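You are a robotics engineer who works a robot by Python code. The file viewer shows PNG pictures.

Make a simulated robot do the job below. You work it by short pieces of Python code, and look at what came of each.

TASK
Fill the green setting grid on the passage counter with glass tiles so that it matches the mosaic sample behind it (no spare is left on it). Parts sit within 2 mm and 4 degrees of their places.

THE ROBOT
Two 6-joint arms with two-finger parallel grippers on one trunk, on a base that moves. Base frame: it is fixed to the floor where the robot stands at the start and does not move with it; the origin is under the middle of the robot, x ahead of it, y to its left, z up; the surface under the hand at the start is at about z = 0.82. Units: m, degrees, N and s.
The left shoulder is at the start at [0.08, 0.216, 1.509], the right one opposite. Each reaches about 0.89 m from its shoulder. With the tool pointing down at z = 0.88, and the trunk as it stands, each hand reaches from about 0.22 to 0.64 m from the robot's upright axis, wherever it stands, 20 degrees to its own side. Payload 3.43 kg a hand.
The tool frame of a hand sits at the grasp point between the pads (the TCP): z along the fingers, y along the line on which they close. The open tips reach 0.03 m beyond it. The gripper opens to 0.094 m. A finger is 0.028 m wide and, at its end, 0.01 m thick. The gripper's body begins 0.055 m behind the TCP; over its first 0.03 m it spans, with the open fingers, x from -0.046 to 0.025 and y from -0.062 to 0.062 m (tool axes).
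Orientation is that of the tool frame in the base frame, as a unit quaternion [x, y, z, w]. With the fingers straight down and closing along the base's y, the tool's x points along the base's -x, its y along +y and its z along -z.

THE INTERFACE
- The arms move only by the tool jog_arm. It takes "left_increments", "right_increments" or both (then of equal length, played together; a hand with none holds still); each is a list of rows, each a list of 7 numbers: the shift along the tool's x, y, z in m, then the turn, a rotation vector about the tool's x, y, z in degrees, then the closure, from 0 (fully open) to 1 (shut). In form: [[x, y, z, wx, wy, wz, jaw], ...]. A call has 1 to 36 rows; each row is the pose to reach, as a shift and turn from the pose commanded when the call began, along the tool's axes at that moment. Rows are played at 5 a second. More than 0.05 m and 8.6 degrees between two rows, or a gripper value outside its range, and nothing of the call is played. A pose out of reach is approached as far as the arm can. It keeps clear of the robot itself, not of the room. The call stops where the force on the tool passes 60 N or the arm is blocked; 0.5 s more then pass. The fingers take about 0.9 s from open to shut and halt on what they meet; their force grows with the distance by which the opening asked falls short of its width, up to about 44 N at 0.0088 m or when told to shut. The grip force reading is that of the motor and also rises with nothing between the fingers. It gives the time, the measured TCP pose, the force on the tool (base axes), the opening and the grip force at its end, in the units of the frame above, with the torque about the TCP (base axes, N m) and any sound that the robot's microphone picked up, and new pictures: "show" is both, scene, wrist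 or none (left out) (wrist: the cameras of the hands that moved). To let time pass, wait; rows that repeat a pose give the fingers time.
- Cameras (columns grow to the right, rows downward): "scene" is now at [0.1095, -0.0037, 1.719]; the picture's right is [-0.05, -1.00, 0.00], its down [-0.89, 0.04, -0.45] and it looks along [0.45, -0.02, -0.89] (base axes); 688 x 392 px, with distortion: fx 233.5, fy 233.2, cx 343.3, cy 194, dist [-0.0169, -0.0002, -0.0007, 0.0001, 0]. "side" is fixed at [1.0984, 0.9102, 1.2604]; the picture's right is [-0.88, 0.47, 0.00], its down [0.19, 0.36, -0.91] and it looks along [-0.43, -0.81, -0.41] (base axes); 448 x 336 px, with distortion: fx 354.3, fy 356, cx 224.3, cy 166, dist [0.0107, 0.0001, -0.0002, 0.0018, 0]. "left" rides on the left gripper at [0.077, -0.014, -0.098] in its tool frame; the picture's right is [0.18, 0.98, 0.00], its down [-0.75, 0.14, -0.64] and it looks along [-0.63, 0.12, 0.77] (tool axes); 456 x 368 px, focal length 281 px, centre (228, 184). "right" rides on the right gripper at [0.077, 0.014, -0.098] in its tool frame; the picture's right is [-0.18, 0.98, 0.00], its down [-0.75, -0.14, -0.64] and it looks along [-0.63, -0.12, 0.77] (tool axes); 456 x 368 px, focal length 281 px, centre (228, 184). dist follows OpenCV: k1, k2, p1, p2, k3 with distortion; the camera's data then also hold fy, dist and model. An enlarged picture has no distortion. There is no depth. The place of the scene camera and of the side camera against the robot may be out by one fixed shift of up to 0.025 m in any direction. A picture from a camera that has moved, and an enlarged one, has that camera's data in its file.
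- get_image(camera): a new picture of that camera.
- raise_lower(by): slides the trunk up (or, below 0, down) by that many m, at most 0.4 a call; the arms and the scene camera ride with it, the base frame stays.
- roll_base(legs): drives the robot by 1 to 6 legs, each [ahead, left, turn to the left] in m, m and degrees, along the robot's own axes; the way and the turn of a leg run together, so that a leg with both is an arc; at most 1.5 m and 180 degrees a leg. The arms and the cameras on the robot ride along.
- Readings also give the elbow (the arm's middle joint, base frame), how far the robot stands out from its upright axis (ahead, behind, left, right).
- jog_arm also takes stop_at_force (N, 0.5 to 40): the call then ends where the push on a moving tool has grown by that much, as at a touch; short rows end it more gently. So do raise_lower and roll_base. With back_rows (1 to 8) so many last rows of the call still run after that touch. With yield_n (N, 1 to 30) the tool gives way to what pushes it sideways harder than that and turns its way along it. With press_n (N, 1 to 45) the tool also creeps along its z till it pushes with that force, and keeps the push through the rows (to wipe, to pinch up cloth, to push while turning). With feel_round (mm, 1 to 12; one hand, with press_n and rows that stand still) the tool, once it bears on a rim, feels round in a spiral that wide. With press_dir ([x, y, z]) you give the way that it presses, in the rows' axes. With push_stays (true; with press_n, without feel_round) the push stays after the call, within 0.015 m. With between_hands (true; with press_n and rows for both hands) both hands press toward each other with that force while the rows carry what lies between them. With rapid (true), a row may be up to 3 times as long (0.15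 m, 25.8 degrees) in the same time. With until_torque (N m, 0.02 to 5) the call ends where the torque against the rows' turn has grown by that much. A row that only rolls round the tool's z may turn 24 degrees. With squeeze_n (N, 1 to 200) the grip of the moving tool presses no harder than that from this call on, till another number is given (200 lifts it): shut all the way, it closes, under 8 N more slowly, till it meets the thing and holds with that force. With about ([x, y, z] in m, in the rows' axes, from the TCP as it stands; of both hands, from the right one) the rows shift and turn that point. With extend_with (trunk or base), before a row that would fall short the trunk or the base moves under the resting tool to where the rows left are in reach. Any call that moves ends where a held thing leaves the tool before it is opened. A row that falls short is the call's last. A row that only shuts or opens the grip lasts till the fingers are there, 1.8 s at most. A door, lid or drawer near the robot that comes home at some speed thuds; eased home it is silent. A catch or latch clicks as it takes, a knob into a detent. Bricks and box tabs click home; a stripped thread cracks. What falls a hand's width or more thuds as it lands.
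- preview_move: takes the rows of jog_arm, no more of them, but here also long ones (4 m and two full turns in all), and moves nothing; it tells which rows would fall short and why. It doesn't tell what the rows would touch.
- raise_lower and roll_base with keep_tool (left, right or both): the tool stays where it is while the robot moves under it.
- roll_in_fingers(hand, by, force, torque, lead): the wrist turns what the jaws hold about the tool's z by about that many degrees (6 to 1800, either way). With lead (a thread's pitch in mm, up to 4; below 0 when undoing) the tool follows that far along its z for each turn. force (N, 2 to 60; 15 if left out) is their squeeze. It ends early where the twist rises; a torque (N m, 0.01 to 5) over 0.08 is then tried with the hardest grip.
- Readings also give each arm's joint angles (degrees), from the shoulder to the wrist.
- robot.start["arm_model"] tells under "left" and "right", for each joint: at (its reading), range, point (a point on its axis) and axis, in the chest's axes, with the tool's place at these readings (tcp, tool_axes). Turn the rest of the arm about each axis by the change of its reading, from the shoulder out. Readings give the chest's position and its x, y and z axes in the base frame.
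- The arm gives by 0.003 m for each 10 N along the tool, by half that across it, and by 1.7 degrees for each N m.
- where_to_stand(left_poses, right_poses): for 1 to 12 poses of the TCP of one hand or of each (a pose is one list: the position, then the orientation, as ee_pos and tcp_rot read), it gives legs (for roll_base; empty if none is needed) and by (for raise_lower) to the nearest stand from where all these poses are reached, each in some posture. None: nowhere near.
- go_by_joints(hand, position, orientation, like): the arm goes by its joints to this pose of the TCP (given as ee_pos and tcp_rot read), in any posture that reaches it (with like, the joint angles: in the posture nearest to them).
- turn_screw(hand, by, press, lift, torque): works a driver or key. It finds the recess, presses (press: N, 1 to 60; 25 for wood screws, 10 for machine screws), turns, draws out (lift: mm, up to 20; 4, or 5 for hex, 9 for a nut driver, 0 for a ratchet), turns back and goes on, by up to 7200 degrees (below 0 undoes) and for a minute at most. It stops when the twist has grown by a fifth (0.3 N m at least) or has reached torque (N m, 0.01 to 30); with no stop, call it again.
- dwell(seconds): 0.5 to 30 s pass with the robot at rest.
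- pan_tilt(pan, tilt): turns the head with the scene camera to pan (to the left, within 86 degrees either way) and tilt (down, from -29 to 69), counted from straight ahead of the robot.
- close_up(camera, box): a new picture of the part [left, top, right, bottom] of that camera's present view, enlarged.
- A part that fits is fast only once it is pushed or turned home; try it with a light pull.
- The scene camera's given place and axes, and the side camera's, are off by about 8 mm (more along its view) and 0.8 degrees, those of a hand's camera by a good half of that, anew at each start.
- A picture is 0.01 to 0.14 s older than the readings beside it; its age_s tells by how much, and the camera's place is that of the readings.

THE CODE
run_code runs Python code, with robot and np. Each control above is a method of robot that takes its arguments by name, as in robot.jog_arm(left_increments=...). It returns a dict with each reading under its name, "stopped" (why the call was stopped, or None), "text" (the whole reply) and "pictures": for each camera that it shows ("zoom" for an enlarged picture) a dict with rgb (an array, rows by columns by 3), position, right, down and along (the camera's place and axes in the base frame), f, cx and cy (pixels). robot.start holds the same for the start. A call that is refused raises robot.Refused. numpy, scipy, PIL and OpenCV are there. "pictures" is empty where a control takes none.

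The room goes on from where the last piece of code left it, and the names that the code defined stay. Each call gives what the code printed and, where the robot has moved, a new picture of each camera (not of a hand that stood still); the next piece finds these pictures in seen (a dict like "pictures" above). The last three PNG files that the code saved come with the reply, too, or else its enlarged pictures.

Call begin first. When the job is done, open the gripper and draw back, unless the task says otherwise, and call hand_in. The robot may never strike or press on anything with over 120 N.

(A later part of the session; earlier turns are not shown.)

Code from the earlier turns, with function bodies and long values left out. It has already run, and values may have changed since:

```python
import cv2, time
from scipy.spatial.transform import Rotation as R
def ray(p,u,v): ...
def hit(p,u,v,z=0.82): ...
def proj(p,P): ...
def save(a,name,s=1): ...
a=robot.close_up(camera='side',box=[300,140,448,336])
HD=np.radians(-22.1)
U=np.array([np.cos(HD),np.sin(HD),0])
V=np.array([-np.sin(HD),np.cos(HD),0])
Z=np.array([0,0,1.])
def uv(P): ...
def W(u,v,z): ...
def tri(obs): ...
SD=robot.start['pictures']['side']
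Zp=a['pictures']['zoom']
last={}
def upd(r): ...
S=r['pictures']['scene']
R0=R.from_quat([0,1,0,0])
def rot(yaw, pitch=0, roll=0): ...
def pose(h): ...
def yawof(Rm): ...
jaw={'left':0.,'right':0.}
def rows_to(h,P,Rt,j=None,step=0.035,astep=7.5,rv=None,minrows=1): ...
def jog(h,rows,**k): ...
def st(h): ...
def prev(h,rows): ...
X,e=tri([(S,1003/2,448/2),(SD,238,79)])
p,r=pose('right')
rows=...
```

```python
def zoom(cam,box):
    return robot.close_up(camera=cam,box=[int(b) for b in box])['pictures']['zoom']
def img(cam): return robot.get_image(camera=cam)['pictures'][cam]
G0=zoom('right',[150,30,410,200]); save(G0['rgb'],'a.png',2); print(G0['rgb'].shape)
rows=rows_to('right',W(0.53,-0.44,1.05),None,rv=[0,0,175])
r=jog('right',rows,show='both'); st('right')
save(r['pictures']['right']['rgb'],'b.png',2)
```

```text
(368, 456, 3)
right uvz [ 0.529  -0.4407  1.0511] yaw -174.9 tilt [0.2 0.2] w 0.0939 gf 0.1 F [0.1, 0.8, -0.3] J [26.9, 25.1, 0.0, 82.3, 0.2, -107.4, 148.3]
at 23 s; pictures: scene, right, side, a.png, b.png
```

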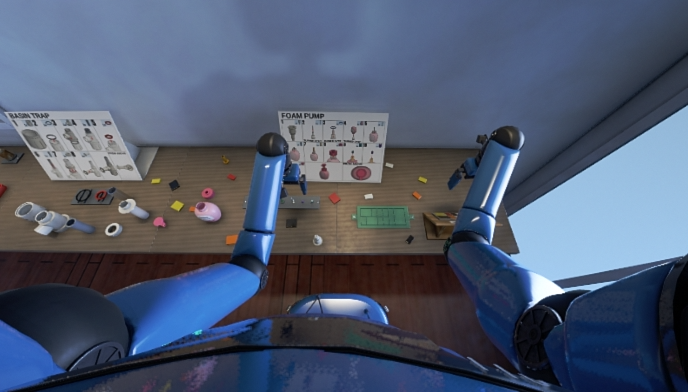

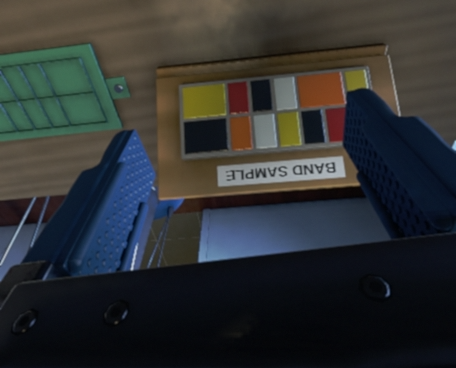

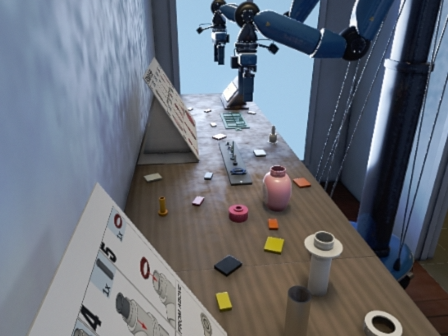

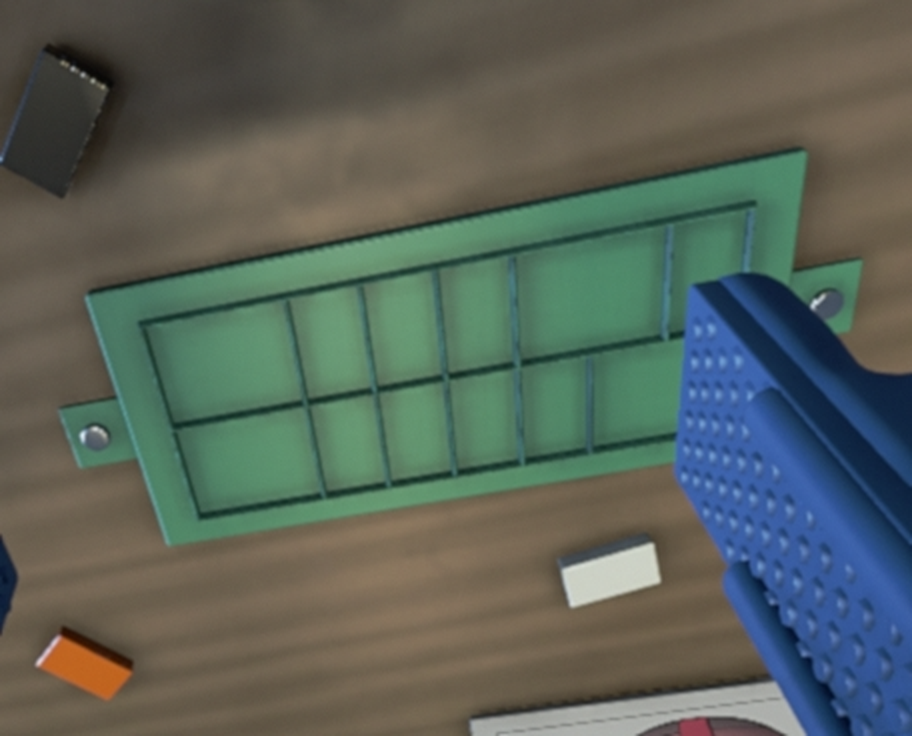

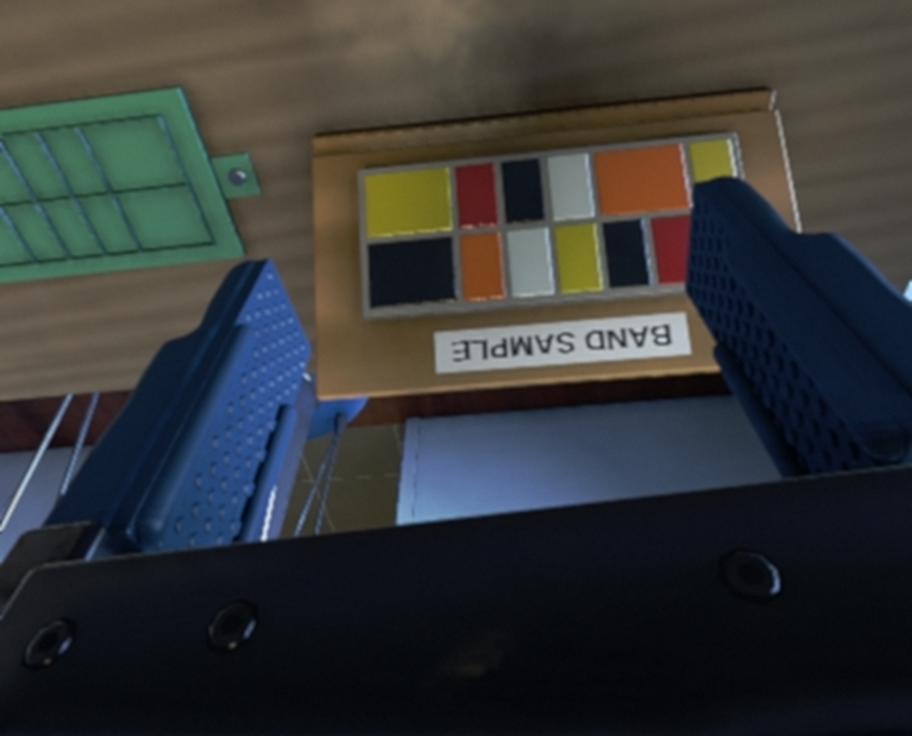

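```python
r=jog('right',rows_to('right',W(0.505,-0.47,1.04),rot(-172)),show='wrist'); st('right')
SM=zoom('right',[100,50,380,220]); save(np.rot90(SM['rgb'],2),'a.png',2)
g=zoom('scene',[320,150,440,250]); save(g['rgb'],'b.png',1.5)
g2=zoom('scene',[140,140,330,255]); save(g2['rgb'],'c.png',2)
```

```text
right uvz [ 0.505  -0.4671  1.0398] yaw -171.9 tilt [-0.2 -0.3] w 0.0939 gf 0.0 F [-0.6, 0.3, 0.0] J [30.7, 23.5, 0.0, 82.9, -0.4, -106.5, 141.3]
at 24 s; pictures: scene, right, side, a.png, b.png, c.png
```

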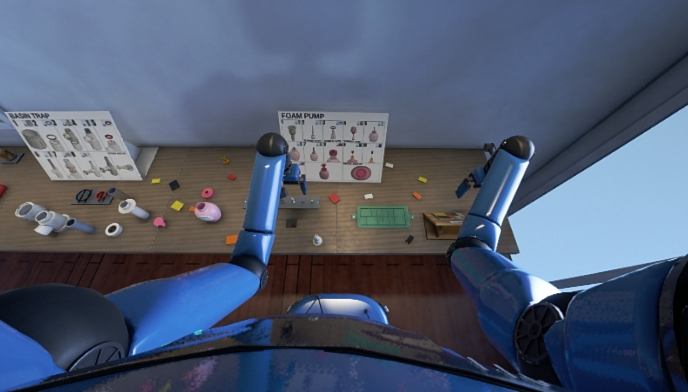

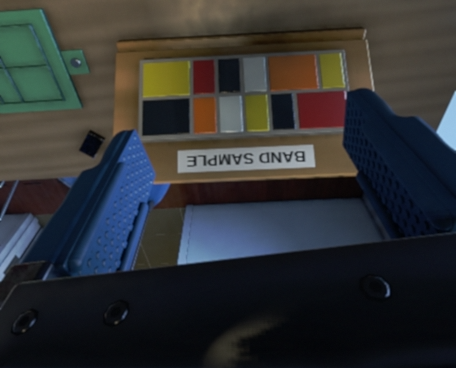

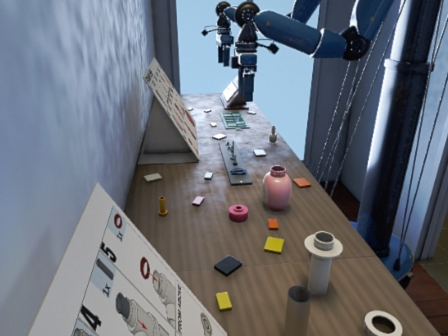

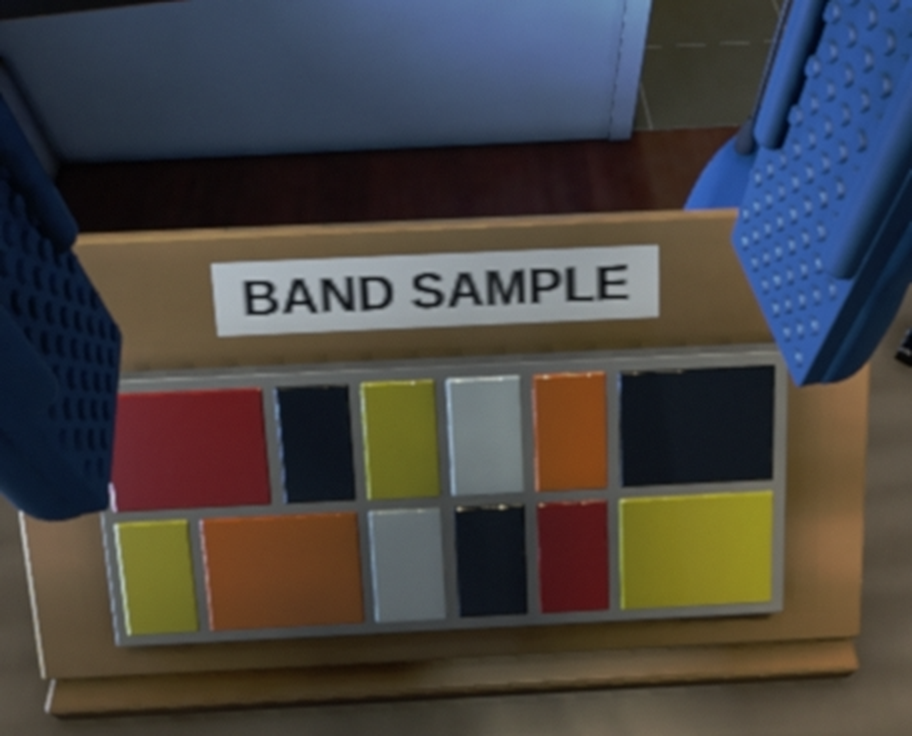

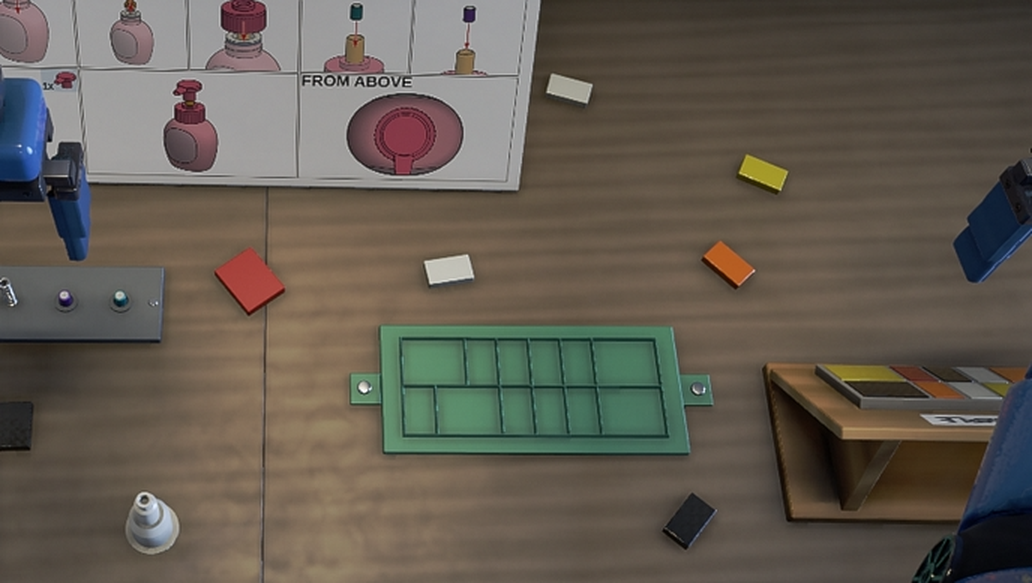

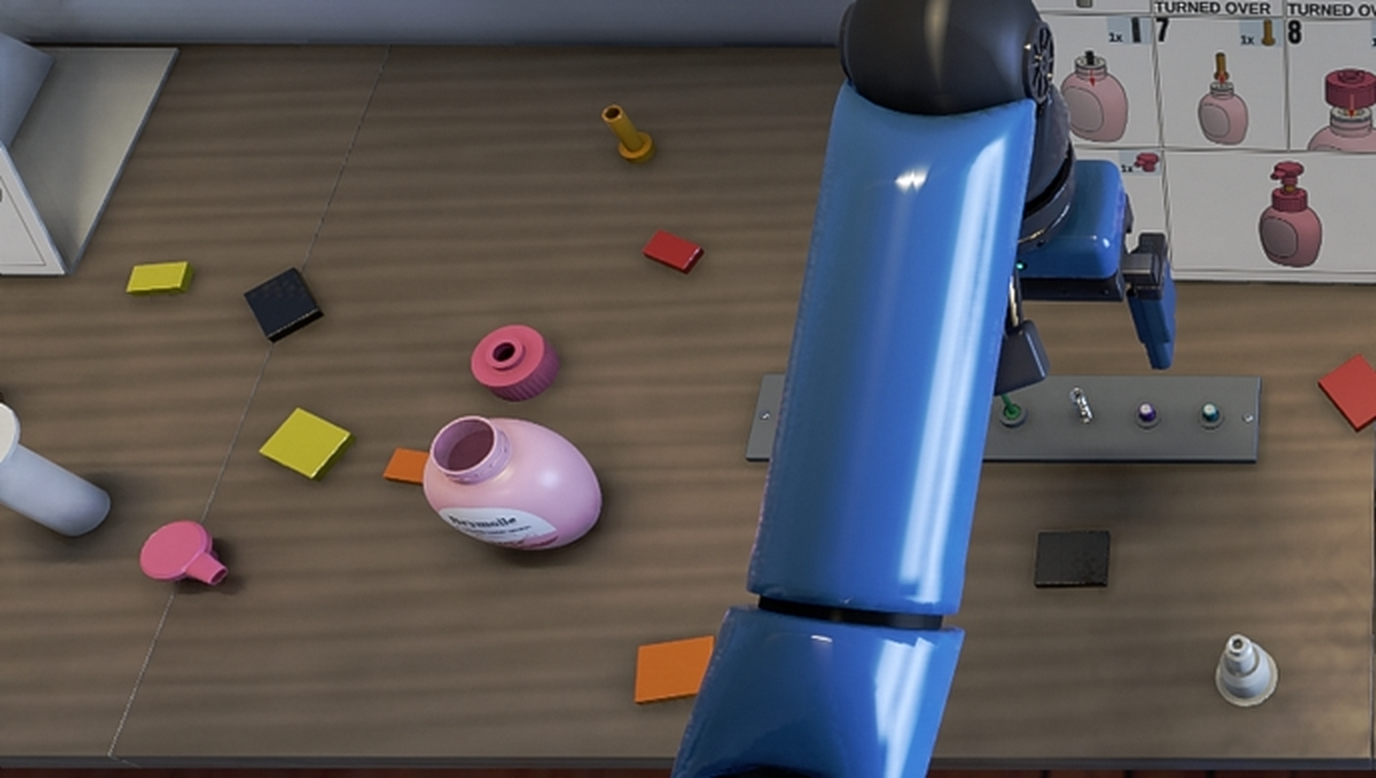

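```python
r=jog('right',rows_to('right',W(0.47,-0.19,1.04),None,rv=[0,0,-172])); st('right')
r=jog('right',rows_to('right',W(0.475,-0.17,0.93),rot(0)),show='wrist'); st('right')
p=r['pictures']['right']
z1=zoom('right',[60,0,260,160]); save(z1['rgb'],'a.png',2)
z2=zoom('right',[220,0,420,160]); save(z2['rgb'],'b.png',2)
```

```text
right uvz [ 0.4699 -0.191   1.04  ] yaw 0.3 tilt [-0.  -0.4] w 0.0939 gf 0.2 F [-0.7, 0.5, -0.3] J [-3.5, 7.5, 0.0, 105.7, -0.4, -113.3, 3.2]
right uvz [ 0.4729 -0.1693  0.9299] yaw -0.4 tilt [-0.1  0.1] w 0.0939 gf 0.1 F [0.0, 0.4, 0.2] J [-6.5, 6.3, 0.0, 87.3, 0.2, -93.8, 7.0]
at 30 s; pictures: scene, right, side, a.png, b.png
```

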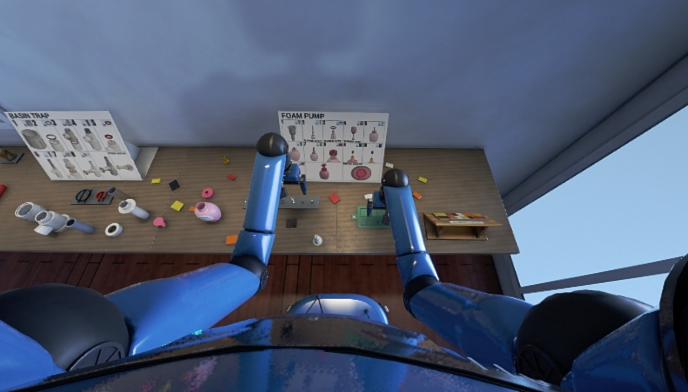

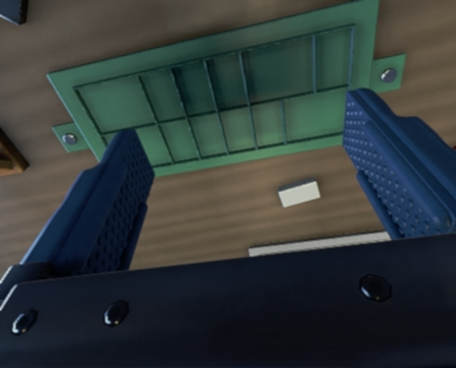

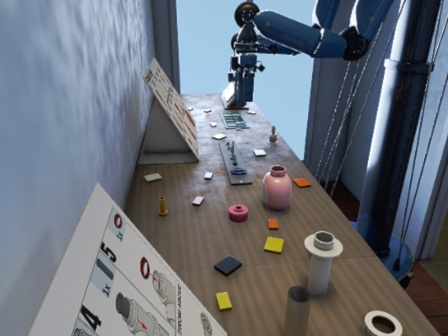

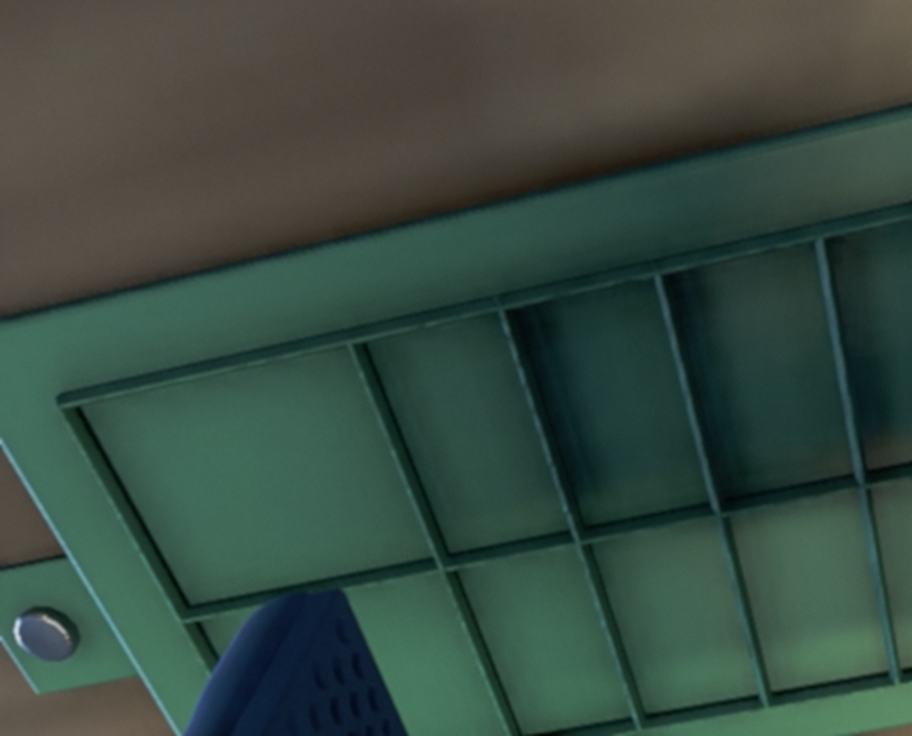

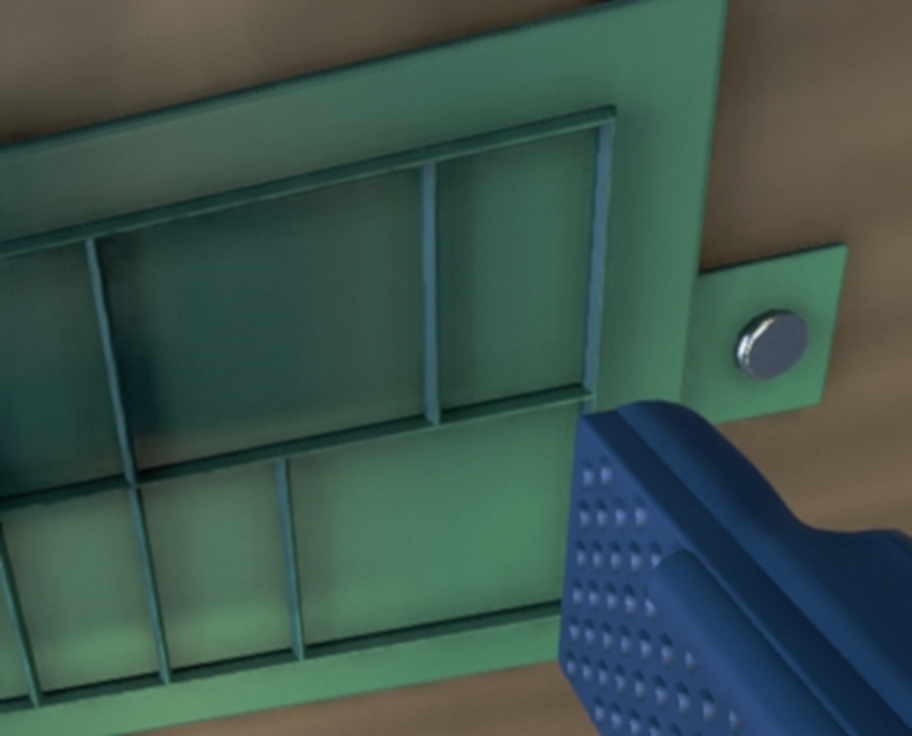

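```python
def goto(h,P,Rt,j=None,fine=0,step=0.035,**k):
    r=jog(h,rows_to(h,P,Rt,j,step=step),**k)
    for i in range(fine):
        p,rr=pose(h)
        if np.linalg.norm(p-P)<0.0003 and np.degrees((rr.inv()*Rt).magnitude())<0.25: break
        r=jog(h,rows_to(h,P,Rt,j),**k)
    return r
def snap(h):
    r=robot.get_image(camera=h); upd(r); p=r['pictures'][h]; p['tcp']=pose(h); p['hand']=h; return p
zz=zoom('right',[290,15,366,76]); save(zz['rgb'],'a.png',2)
cal=[]
r=robot.get_image(camera='right'); print(r.keys())
for (u,v,z,yaw,pt) in [(0.485,-0.17,0.95,0,0),(0.49,-0.18,0.95,12,-12),(0.47,-0.16,0.96,45,0),(0.47,-0.13,0.98,90,0),(0.47,-0.17,0.97,10,8),(0.48,-0.19,0.95,-45,0),(0.47,-0.2,0.98,-90,0),(0.46,-0.19,0.98,-135,0),(0.45,-0.18,0.97,-160,0),(0.47,-0.19,0.97,-80,-10)]:
    goto('right',W(u,v,z),rot(yaw,pt)); robot.dwell(seconds=0.5); cal.append(snap('right')); st('right')
save(np.vstack([np.hstack([c['rgb'] for c in cal[i:i+4]]) for i in (0,4)]),'b.png')
```

```text
dict_keys(['stopped', 'text', 'taken', 'pictures'])
right uvz [ 0.4851 -0.1678  0.9477] yaw 0.2 tilt [-0.2  0.2] w 0.0939 gf 0.1 F [-0.9, -1.0, 0.3] J [-6.3, 8.0, 0.0, 88.5, 0.2, -96.7, 6.3]
right uvz [ 0.4922 -0.1814  0.9513] yaw 12.1 tilt [11.8  2.4] w 0.0939 gf 0.0 F [0.1, 0.3, -0.3] J [-3.7, 2.0, 0.0, 95.6, 1.6, -85.7, -8.2]
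right uvz [ 0.4697 -0.162   0.9616] yaw 44.8 tilt [-0.2  0.3] w 0.0939 gf 0.0 F [-0.6, 0.1, 0.1] J [-7.7, 5.9, 0.0, 93.2, 0.2, -99.2, -36.9]
right uvz [ 0.47   -0.13    0.9788] yaw 90.2 tilt [ 0.2 -0.4] w 0.0939 gf 0.1 F [-0.5, -0.1, -0.6] J [-12.4, 6.8, 0.0, 95.6, -0.3, -102.3, -77.7]
right uvz [ 0.4711 -0.1691  0.9705] yaw 9.7 tilt [-7.7 -1.2] w 0.0939 gf 0.1 F [0.1, 0.3, 0.5] J [-6.7, 10.4, 0.0, 89.2, -0.3, -107.4, -2.8]
right uvz [ 0.4806 -0.1907  0.9506] yaw -44.7 tilt [-0.3 -0.2] w 0.0939 gf 0.0 F [0.4, 0.1, 0.2] J [-3.5, 7.0, 0.0, 90.0, -0.1, -97.4, 48.5]
right uvz [ 0.4685 -0.1987  0.979 ] yaw -90.3 tilt [ 0.1 -0.1] w 0.0939 gf 0.1 F [0.4, -0.8, 0.6] J [-2.1, 5.3, 0.0, 97.2, 0.0, -102.5, 92.7]
right uvz [ 0.4605 -0.1918  0.98  ] yaw -134.8 tilt [-0.1  0.3] w 0.0939 gf 0.0 F [0.3, 0.5, -0.5] J [-3.2, 4.0, 0.0, 99.0, 0.4, -103.0, 138.3]
right uvz [ 0.4497 -0.1792  0.9708] yaw -159.8 tilt [-0.1 -0.3] w 0.0939 gf 0.1 F [0.5, 0.5, 0.1] J [-5.7, 2.3, 0.0, 99.4, -0.2, -101.7, 165.7]
right uvz [ 0.4706 -0.1896  0.9693] yaw -80.0 tilt [ 1.9 -9.5] w 0.0939 gf 0.2 F [0.9, -0.9, -0.2] J [-8.6, 4.9, 0.0, 95.4, -9.8, -99.7, 87.2]
at 52 s; pictures: scene, right, side, a.png, b.png
```

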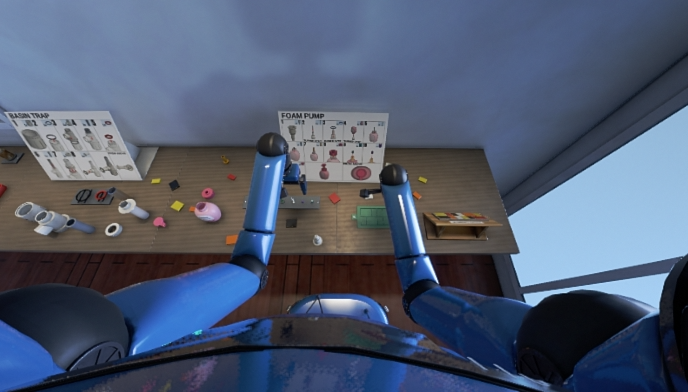

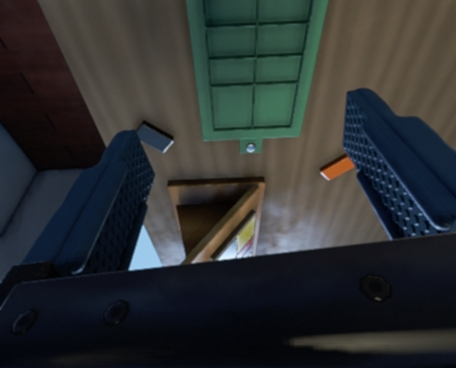

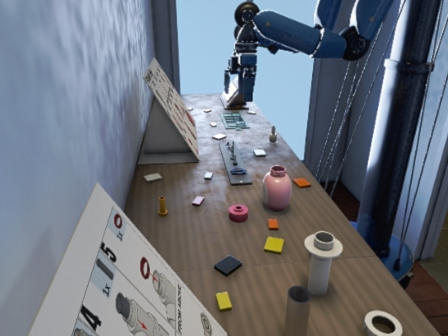

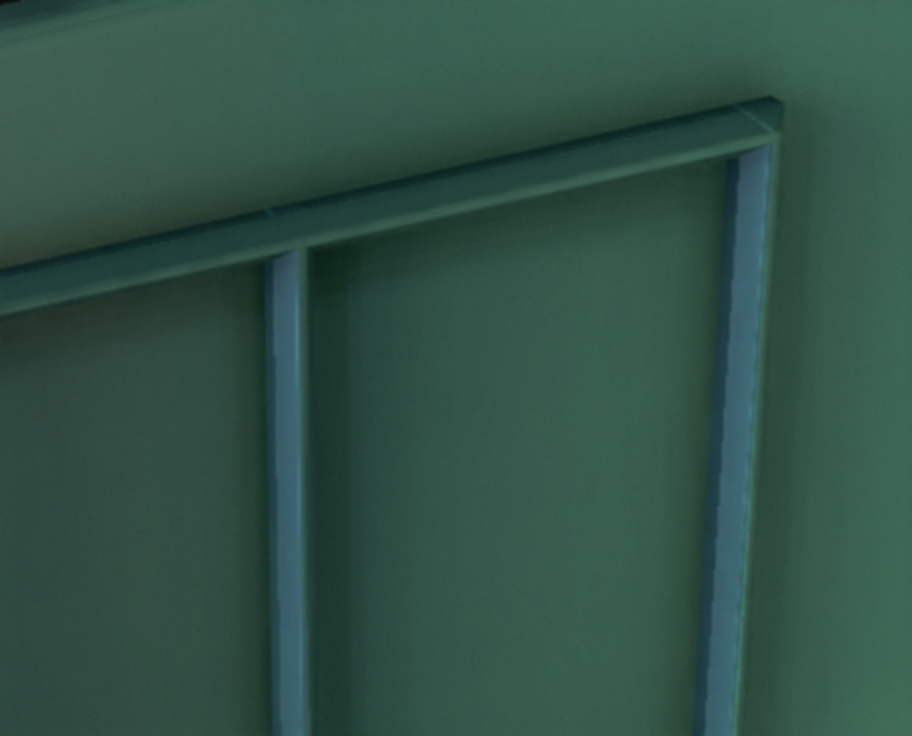

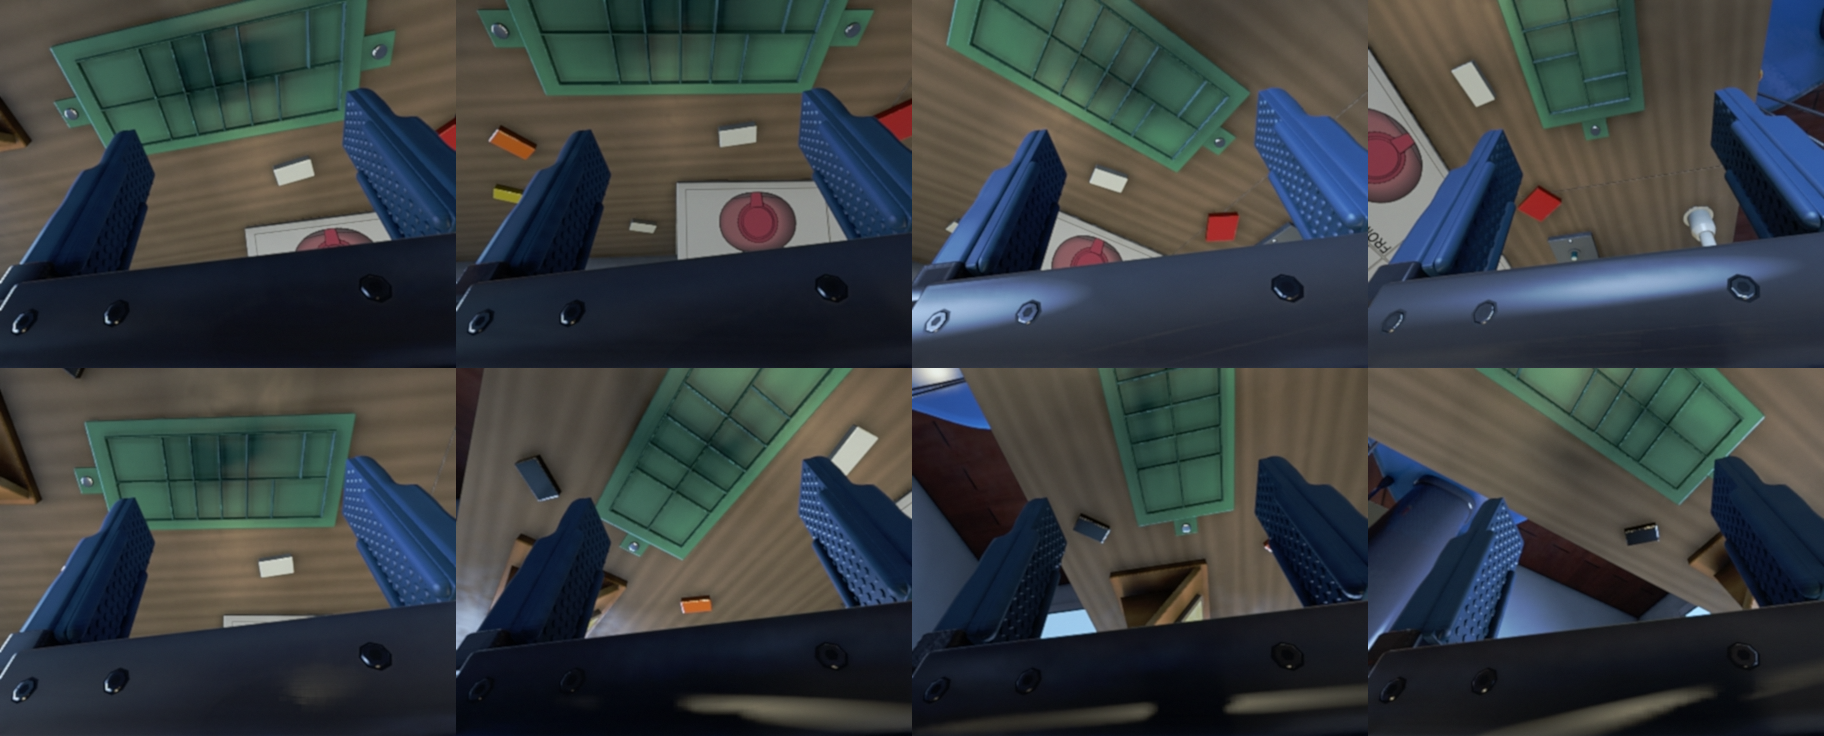

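```python
for (u,v,z,yaw,pt) in [(0.47,-0.11,0.93,-90,0),(0.47,-0.15,0.90,-40,0),(0.465,-0.16,0.89,10,0),(0.47,-0.21,0.93,80,0),(0.46,-0.17,0.93,10,0)]:
    goto('right',W(u,v,z),rot(yaw,pt)); upd(robot.dwell(seconds=0.5)); cal.append(snap('right')); st('right')
def camR(p): return np.stack([p['right'],p['down'],p['along']],1)
for c in cal:
    P,Rr=c['tcp']; print((Rr.inv().apply(c['position']-P)*1000).round(1), np.degrees((Rr.inv()*R.from_matrix(camR(c))).as_rotvec()).round(2))
def rect(p,u0,u1,v0,v1,z,res=0.00025):
    us=np.arange(u1,u0,-res); vs=np.arange(v1,v0,-res)
    uu,vv=np.meshgrid(us,vs,indexing='ij')
    P=uu.reshape(-1,1)*U+vv.reshape(-1,1)*V+z*Z
    q=proj(p,P).astype(np.float32).reshape(len(us),len(vs),2)
    return cv2.remap(np.ascontiguousarray(p['rgb']),q[...,0],q[...,1],cv2.INTER_CUBIC)
ims=[rect(c,0.41,0.54,-0.30,-0.03,0.823,0.0005) for c in cal]
save(np.vstack([np.hstack(ims[i:i+3]) for i in range(0,15,3)]),'a.png')
```

```text
right uvz [ 0.4708 -0.1108  0.9281] yaw -89.9 tilt [0.3 0.1] w 0.0939 gf 0.1 F [0.5, 0.3, 0.2] J [-14.9, 7.3, 0.0, 85.5, -0.1, -92.5, 105.1]
right uvz [ 0.4688 -0.149   0.9021] yaw -40.2 tilt [-0.3 -0.3] w 0.0939 gf 0.1 F [0.8, -0.5, 0.0] J [-9.7, 6.7, 0.0, 81.7, -0.3, -88.8, 50.0]
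right uvz [ 0.4655 -0.1587  0.89  ] yaw 9.9 tilt [-0.   0.1] w 0.0939 gf 0.0 F [-0.1, -0.3, 0.4] J [-8.0, 5.9, 0.0, 80.5, 0.1, -86.4, -1.8]
right uvz [ 0.4702 -0.2147  0.9302] yaw 79.7 tilt [-0.1  0.1] w 0.0939 gf 0.2 F [0.5, -0.2, 0.2] J [0.1, 5.3, 0.0, 88.6, 0.1, -94.0, -79.7]
right uvz [ 0.4587 -0.1664  0.9286] yaw 10.3 tilt [-0.   0.1] w 0.0939 gf 0.1 F [-0.1, 0.2, -0.5] J [-7.2, 3.8, 0.0, 90.0, 0.0, -93.8, -3.0]
[ 77.2  13.3 -98.6] [-28.93 -34.85  95.85]
[ 77.3  13.7 -98.7] [-28.77 -34.88  95.97]
[ 75.5  14.2 -98.2] [-28.81 -35.07  95.97]
[ 76.   12.8 -98.7] [-28.99 -34.99  96.22]
[  76.6   14.1 -100.1] [-28.91 -34.9   96.02]
[ 76.7  13.7 -97.3] [-28.94 -34.81  96.03]
[ 75.3  15.2 -98.6] [-28.8  -34.87  96.02]
[ 77.3  13.6 -98.2] [-28.96 -34.74  95.91]
[ 76.8  14.1 -99.2] [-28.71 -34.97  95.97]
[ 76.9  15.  -97.8] [-28.95 -34.99  96.22]
[ 77.1  12.4 -96.7] [-29.02 -34.94  96.07]
[ 75.7  15.1 -97.4] [-28.92 -34.99  95.93]
[ 76.6  13.  -97. ] [-29.02 -34.96  96.  ]
[ 76.   14.5 -98.1] [-29.1  -34.8   95.93]
[ 77.3  14.4 -97.5] [-28.85 -35.09  95.85]
at 64 s; pictures: scene, right, side, a.png
```

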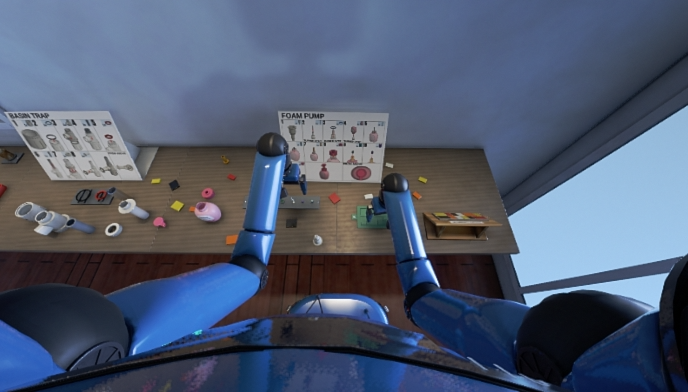

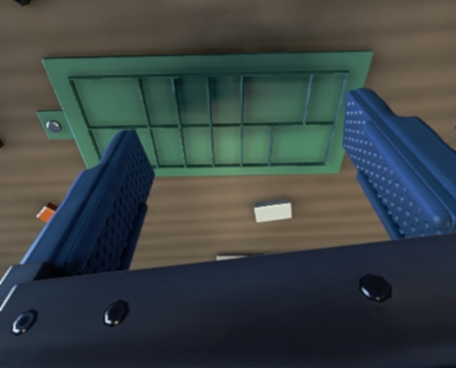

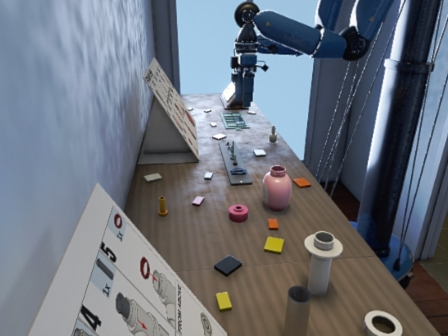

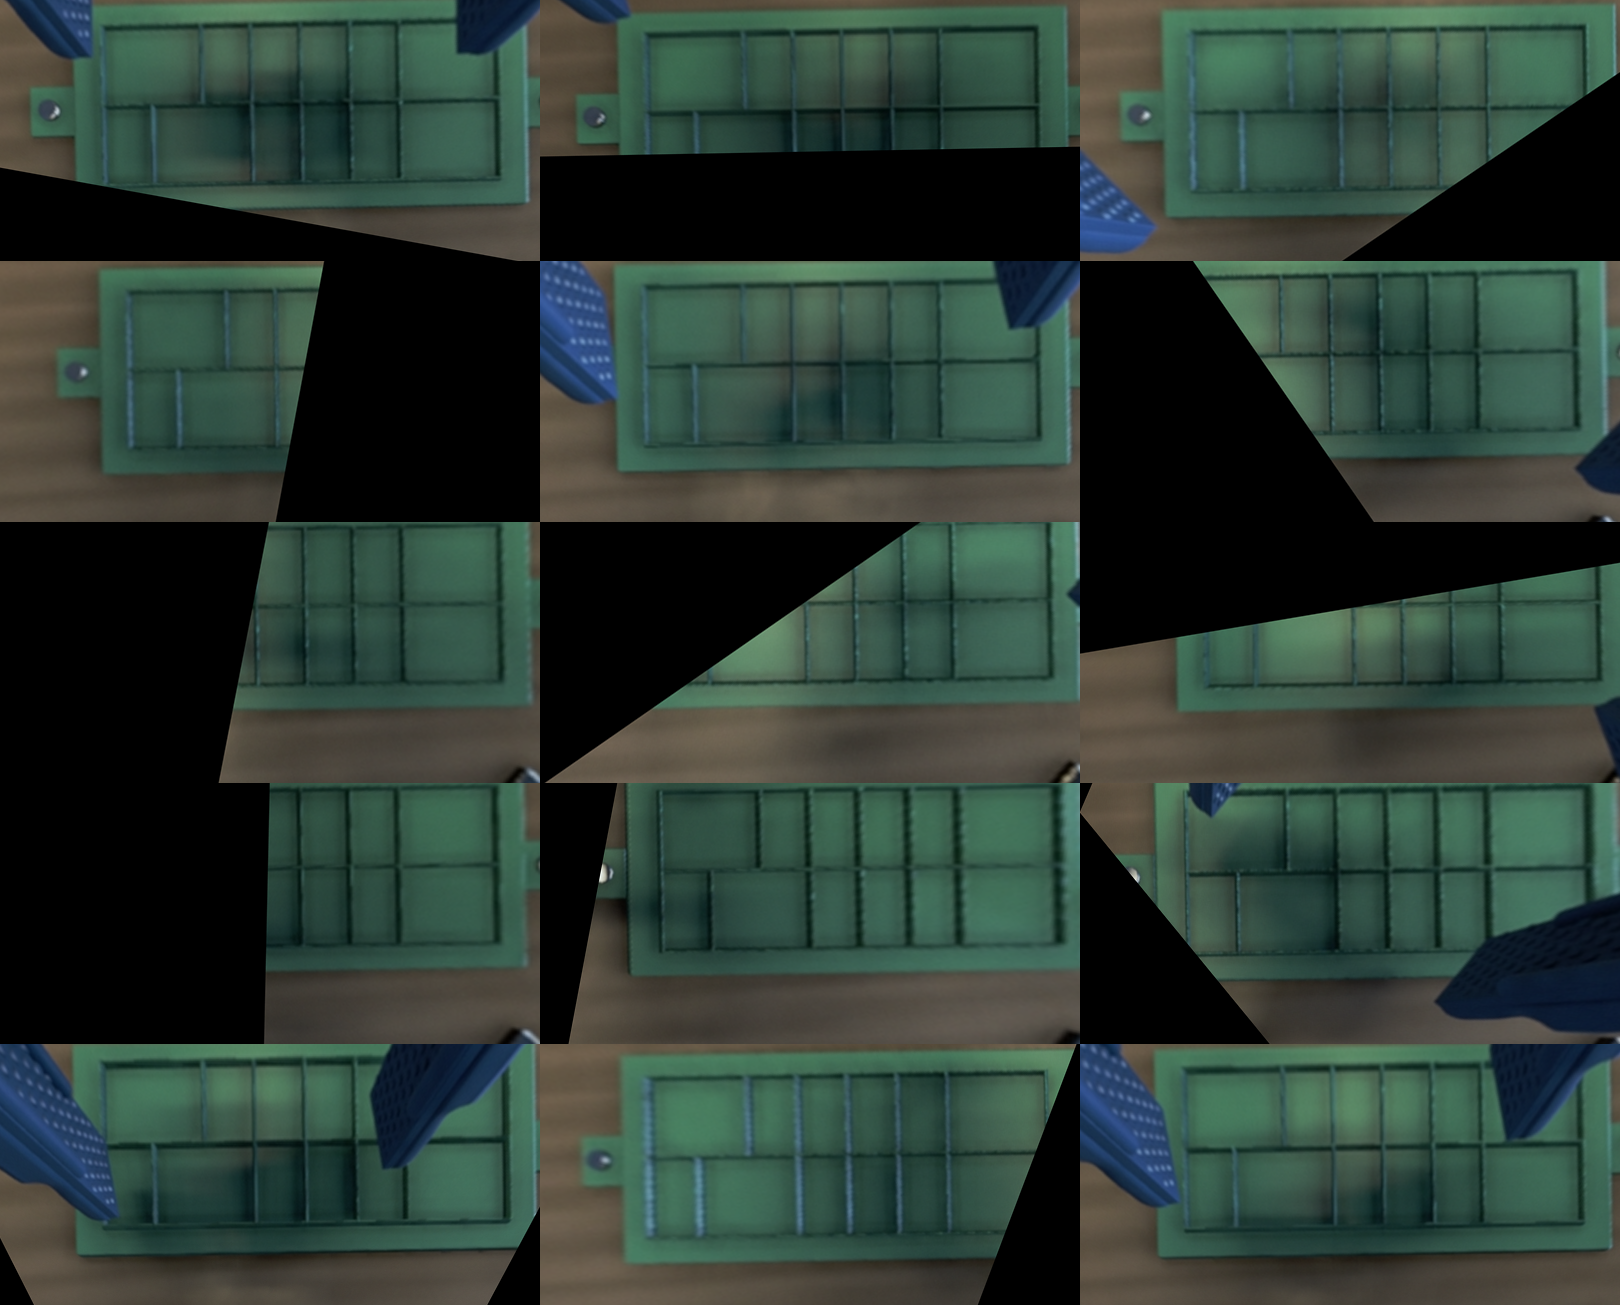

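```python
from scipy.optimize import least_squares
from scipy.ndimage import map_coordinates, gaussian_filter
def corr(p,m):
    q=dict(p); C=camR(p); 
    Uu,_,Vt=np.linalg.svd(C); C=Uu@Vt
    q['position']=np.array(p['position'])+C@m[:3]
    C2=C@R.from_rotvec(m[3:6]).as_matrix()
    q['right'],q['down'],q['along']=C2.T
    if len(m)>6: q['f']=p['f']*(1+m[6])
    return q
def G2W(g,x,y,z):
    # grid coords: x toward wall, y to the left
    c,s=np.cos(g[2]),np.sin(g[2]); x=np.asarray(x,float);y=np.asarray(y,float);z=np.asarray(z,float)
    u=g[0]+c*x-s*y; v=g[1]+s*x+c*y
    return u[...,None]*U+v[...,None]*V+(z+0*u)[...,None]*Z
# g: u,v,yaw,b(half x),a(half y),z1,th,tabw,tabl,tabth
def edges(g):
    b,a,z1,th,tw,tl,tt=g[3:10]; z0=z1-th
    E=[]
    for s in (1,-1):
        E.append(((s*b,-a+.003),(s*b,a-.003),(s,0),z1,z0,40))
        for t in (1,-1):
            E.append(((t*(tw+.004),s*a),(t*(b-.003),s*a),(0,s),z1,z0,8))
            E.append(((t*tw,s*(a+.004)),(t*tw,s*(a+tl-.002)),(t,0),z0+tt,z0,3))
        E.append(((-tw+.002,s*(a+tl)),(tw-.002,s*(a+tl)),(0,s),z0+tt,z0,5))
    return E
def epts(g,cam):
    Ps=[];Ns=[];Ts=[];Fs=[]
    for A,B,n,z1,z0,k in edges(g):
        t=np.linspace(0,1,k); x=A[0]+(B[0]-A[0])*t; y=A[1]+(B[1]-A[1])*t
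        P=G2W(g,x,y,z1); N=G2W(g,n[0],n[1],0)-G2W(g,0,0,0); T=np.cross(Z,N)
        face=((cam['position']-P)@N)>0
        P[face,2]=z0
        Ps.append(P);Ns.append(np.tile(N,(k,1)));Ts.append(np.tile(T,(k,1)));Fs.append(face)
    return np.vstack(Ps),np.vstack(Ns),np.vstack(Ts),np.concatenate(Fs)
def measure(g,cam,rng):
    a=cam['rgb'].astype(float); a=gaussian_filter(a,(0.6,0.6,0))
    gr=(a[...,1]-a[...,0])/(a[...,1]+a[...,0]+20)
    blue=(a[...,2]-a[...,1])/(a[...,2]+a[...,1]+10)
    P,N,T,F=epts(g,cam); q=proj(cam,P); t=proj(cam,P+T*.001)-q; n=np.stack([-t[:,1],t[:,0]],1); n/=np.linalg.norm(n,axis=1)[:,None]
    n*=np.sign(((proj(cam,P+N*.001)-q)*n).sum(1))[:,None]
    s=np.arange(-rng-3,rng+3.01,0.25); out=[]
    H,Wd=gr.shape
    for i in range(len(P)):
        if (P[i]-cam['position'])@cam['along']<0.03: continue
        c=q[i]+s[:,None]*n[i]
        if c[:,0].min()<1 or c[:,0].max()>Wd-2 or c[:,1].min()<1 or c[:,1].max()>H-2: continue
        pr=map_coordinates(gr,[c[:,1],c[:,0]],order=1); bl=map_coordinates(blue,[c[:,1],c[:,0]],order=1)
        d=pr[:-12]-pr[12:]; k=np.argmax(d)+6
        if k<12 or k>len(s)-13: continue
        hi=pr[k-12];lo=pr[k+12]
        if hi<0.08 or lo>-0.01 or bl[k-12:k+12].max()>0.06: continue
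        mid=(hi+lo)/2; seg=pr[k-12:k+13]; j=np.where((seg[:-1]>=mid)&(seg[1:]<mid))[0]
        if len(j)!=1: continue
        j=j[0]; ss=s[k-12+j]+0.25*(seg[j]-mid)/(seg[j]-seg[j+1])
        out.append((i,*(q[i]+ss*n[i]),*n[i],F[i]))
    return np.array(out).reshape(-1,6)
def eres(g,cam,M):
    if len(M)==0: return np.zeros(0)
    P,N,T,F=epts(g,cam); q=proj(cam,P[M[:,0].astype(int)])
    return ((q-M[:,1:3])*M[:,3:5]).sum(1)
g=np.array([0.490,-0.18,0.01,0.051,0.113,0.823,0.003,0.012,0.022,0.002]); m=np.zeros(6)
for rng in (16,12,6,3,2):
    Ms=[measure(g,corr(c,m),rng) for c in cal]
    def f(x): return np.concatenate([eres(x[:10],corr(c,x[10:]),M) for c,M in zip(cal,Ms)]+[(x[[6,9]]-[.003,.002])*1000])
    o=least_squares(f,np.r_[g,m],loss='soft_l1',f_scale=0.5,x_scale=0.001); g=o.x[:10]; m=o.x[10:]
    print(rng,sum(map(len,Ms)),np.sqrt(np.mean(o.fun**2)).round(2),g.round(4),(m[:3]*1000).round(2),np.degrees(m[3:]).round(2))
print([np.sqrt(np.mean(eres(g,corr(c,m),M)**2)).round(2) for c,M in zip(cal,Ms)])
```

```text
16 1177 1.72 [ 0.4907 -0.1859  0.0158  0.0491  0.1076  0.8218  0.0048  0.012   0.0221
  0.0019] [-7.23 -1.22 15.11] [0.19 0.34 0.22]
12 1229 0.77 [ 0.4907 -0.186   0.0164  0.0492  0.1077  0.8215  0.0043  0.012   0.0222
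  0.0016] [-6.36 -1.32 15.27] [0.17 0.18 0.13]
6 1249 0.78 [ 0.4907 -0.186   0.016   0.0492  0.1077  0.8215  0.0042  0.0121  0.0223
  0.0013] [-6.4  -1.26 15.28] [0.19 0.17 0.15]
3 1263 0.78 [ 0.4907 -0.186   0.0156  0.0492  0.1077  0.8216  0.004   0.012   0.0222
  0.0013] [-6.36 -1.07 15.18] [0.2  0.15 0.17]
2 1254 0.77 [ 0.4908 -0.1861  0.0128  0.0492  0.1077  0.8216  0.004   0.012   0.0222
  0.0012] [-6.51 -0.97 15.2 ] [0.22 0.11 0.3 ]
[np.float64(0.54), np.float64(0.31), np.float64(0.51), np.float64(1.23), np.float64(0.37), np.float64(0.37), np.float64(0.39), np.float64(0.69), np.float64(0.69), np.float64(0.46), np.float64(1.58), np.float64(0.73), np.float64(0.38), np.float64(0.82), np.float64(0.91)]
at 64 s; pictures: none, as the robot has not moved
```

```python
offs=np.array([c['tcp'][1].inv().apply(c['position']-c['tcp'][0]) for c in cal]); MP=offs.mean(0)
MR=R.concatenate([c['tcp'][1].inv()*R.from_matrix(camR(c)) for c in cal]).mean()
print(MP,offs.std(0))
def blend(c,w):
    P,Rr=c['tcp']; q=dict(c); P2=P+Rr.apply(MP); R2=Rr*MR; R1=R.from_matrix(camR(c))
    q['position']=c['position']*(1-w)+w*P2
    Rb=R1*R.from_rotvec(w*(R1.inv()*R2).as_rotvec()); q['right'],q['down'],q['along']=Rb.as_matrix().T
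    return q
for w in (0,0.5,1):
    cs=[blend(c,w) for c in cal]
    def f(x): return np.concatenate([eres(x[:10],corr(c,x[10:]),M) for c,M in zip(cs,Ms)]+[(x[[6,9]]-[.003,.002])*1000])
    o=least_squares(f,np.r_[g,m],x_scale=0.001)
    print(w,np.sqrt(np.mean(o.fun**2)).round(2),o.x[:10].round(4),(o.x[10:13]*1000).round(2),np.degrees(o.x[13:]).round(2))
c=cal[-1]; P,Rr=c['tcp']
for mm in (np.zeros(6),m):
    cc=corr(c,mm)
    for (u_,v_,y) in [(134,130,-.047),(154,175,-.047),(347,92,.047),(343,143,.047)]:
        o_,d=ray(cc,u_,v_); o_=Rr.inv().apply(o_-P); d=Rr.inv().apply(d); print((o_+d*(y-o_[1])/d[1]).round(4),(o_+d*(0.03-o_[2])/d[2]).round(4))
```

```text
[ 0.07654791  0.01393687 -0.09814569] [0.00066137 0.00079667 0.00086494]
0 0.75 [ 0.4907 -0.186   0.0162  0.0493  0.1078  0.8212  0.0042  0.012   0.0221
  0.0016] [-6.71 -1.57 15.27] [0.14 0.25 0.16]
0.5 0.51 [ 0.4906 -0.186   0.0141  0.0491  0.1074  0.8239  0.004   0.0119  0.0219
  0.0016] [-5.620e+00  1.000e-02  1.388e+01] [ 0.19 -0.01  0.16]
1 0.68 [ 0.4904 -0.186   0.012   0.049   0.1071  0.8265  0.0039  0.0118  0.0217
  0.0016] [-4.58  1.53 12.42] [ 0.22 -0.27  0.15]
[ 0.0154 -0.047   0.0315] [ 0.0161 -0.0463  0.03  ]
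[-0.0144 -0.047   0.0312] [-0.0136 -0.0464  0.03  ]
[ 0.033   0.047  -0.0038] [0.017  0.0588 0.03  ]
[ 0.0128  0.047  -0.0043] [-0.011  0.059  0.03 ]
[ 0.0159 -0.047   0.0282] [ 0.015  -0.0479  0.03  ]
[-0.0101 -0.047   0.0278] [-0.0116 -0.048   0.03  ]
[0.0152 0.047  0.0302] [0.0153 0.0469 0.03  ]
[-0.0098  0.047   0.0298] [-0.01    0.0471  0.03  ]
at 64 s; pictures: none, as the robot has not moved
```

```python
cs=[blend(c,0.5) for c in cal]
def shift(c,d):
    q=dict(c); q['position']=c['position']+d[:3]; C=R.from_rotvec(d[3:]).as_matrix()@camR(c); q['right'],q['down'],q['along']=C.T; return q
SG=np.array([.00045]*3+[np.radians(.07)]*3)
D=np.zeros((len(cs),6))
for rng in (4,2,2):
    Ms=[measure(g,shift(corr(c,m),d),rng) for c,d in zip(cs,D)]
    def f(x):
        D=x[16:].reshape(-1,6)
        return np.concatenate([eres(x[:10],shift(corr(c,x[10:16]),d),M)/0.4 for c,M,d in zip(cs,Ms,D)]+[(D/SG).ravel(),(x[[6,9]]-[.003,.002])*1000])
    o=least_squares(f,np.r_[g,m,D.ravel()],x_scale=0.001); g=o.x[:10]; m=o.x[10:16]; D=o.x[16:].reshape(-1,6)
    print(g.round(4),(m[:3]*1000).round(2),np.degrees(m[3:]).round(2))
print([float(np.sqrt(np.mean(eres(g,shift(corr(c,m),d),M)**2)).round(2)) for c,M,d in zip(cs,Ms,D)])
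print((D[:,:3]*1000).std(0),np.degrees(D[:,3:]).std(0))
cov=np.linalg.inv(o.jac.T@o.jac); print((np.sqrt(np.diag(cov))[:16]*1000).round(2))
cf=[shift(corr(c,m),d) for c,d in zip(cs,D)]
def grect(p,x0,x1,y0,y1,z,res=0.00025,gg=None):
    gg=g if gg is None else gg
    xs=np.arange(x1,x0,-res); ys=np.arange(y1,y0,-res)
    xx,yy=np.meshgrid(xs,ys,indexing='ij')
    q=proj(p,G2W(gg,xx,yy,z).reshape(-1,3)).astype(np.float32).reshape(len(xs),len(ys),2)
    return cv2.remap(np.ascontiguousarray(p['rgb']),q[...,0],q[...,1],cv2.INTER_CUBIC)
save(np.vstack([grect(cf[i],-.055,.095,-.125,.125,g[5],0.0002) for i in (14,13)]),'a.png')
```

```text
[ 4.907e-01 -1.860e-01  1.430e-02  4.910e-02  1.074e-01  8.249e-01
  3.500e-03  1.210e-02  2.230e-02  5.000e-04] [-5.81  0.95 13.41] [0.25 0.04 0.18]
[ 4.907e-01 -1.860e-01  1.430e-02  4.910e-02  1.074e-01  8.249e-01
  3.500e-03  1.210e-02  2.230e-02  4.000e-04] [-5.73  0.95 13.36] [0.24 0.03 0.17]
[ 4.907e-01 -1.860e-01  1.430e-02  4.910e-02  1.074e-01  8.249e-01
  3.500e-03  1.210e-02  2.230e-02  5.000e-04] [-5.76  0.93 13.42] [0.25 0.03 0.17]
[0.14, 0.13, 0.14, 0.11, 0.12, 0.2, 0.15, 0.21, 0.22, 0.14, 0.18, 0.19, 0.16, 0.12, 0.16]
[0.36770523 0.24101851 0.4055851 ] [0.02630931 0.02022898 0.04857409]
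[0.18 0.19 4.07 0.17 0.38 1.97 0.27 0.07 0.15 0.33 0.4  1.21 1.42 0.84
 2.87 3.09]
at 64 s; pictures: a.png
```

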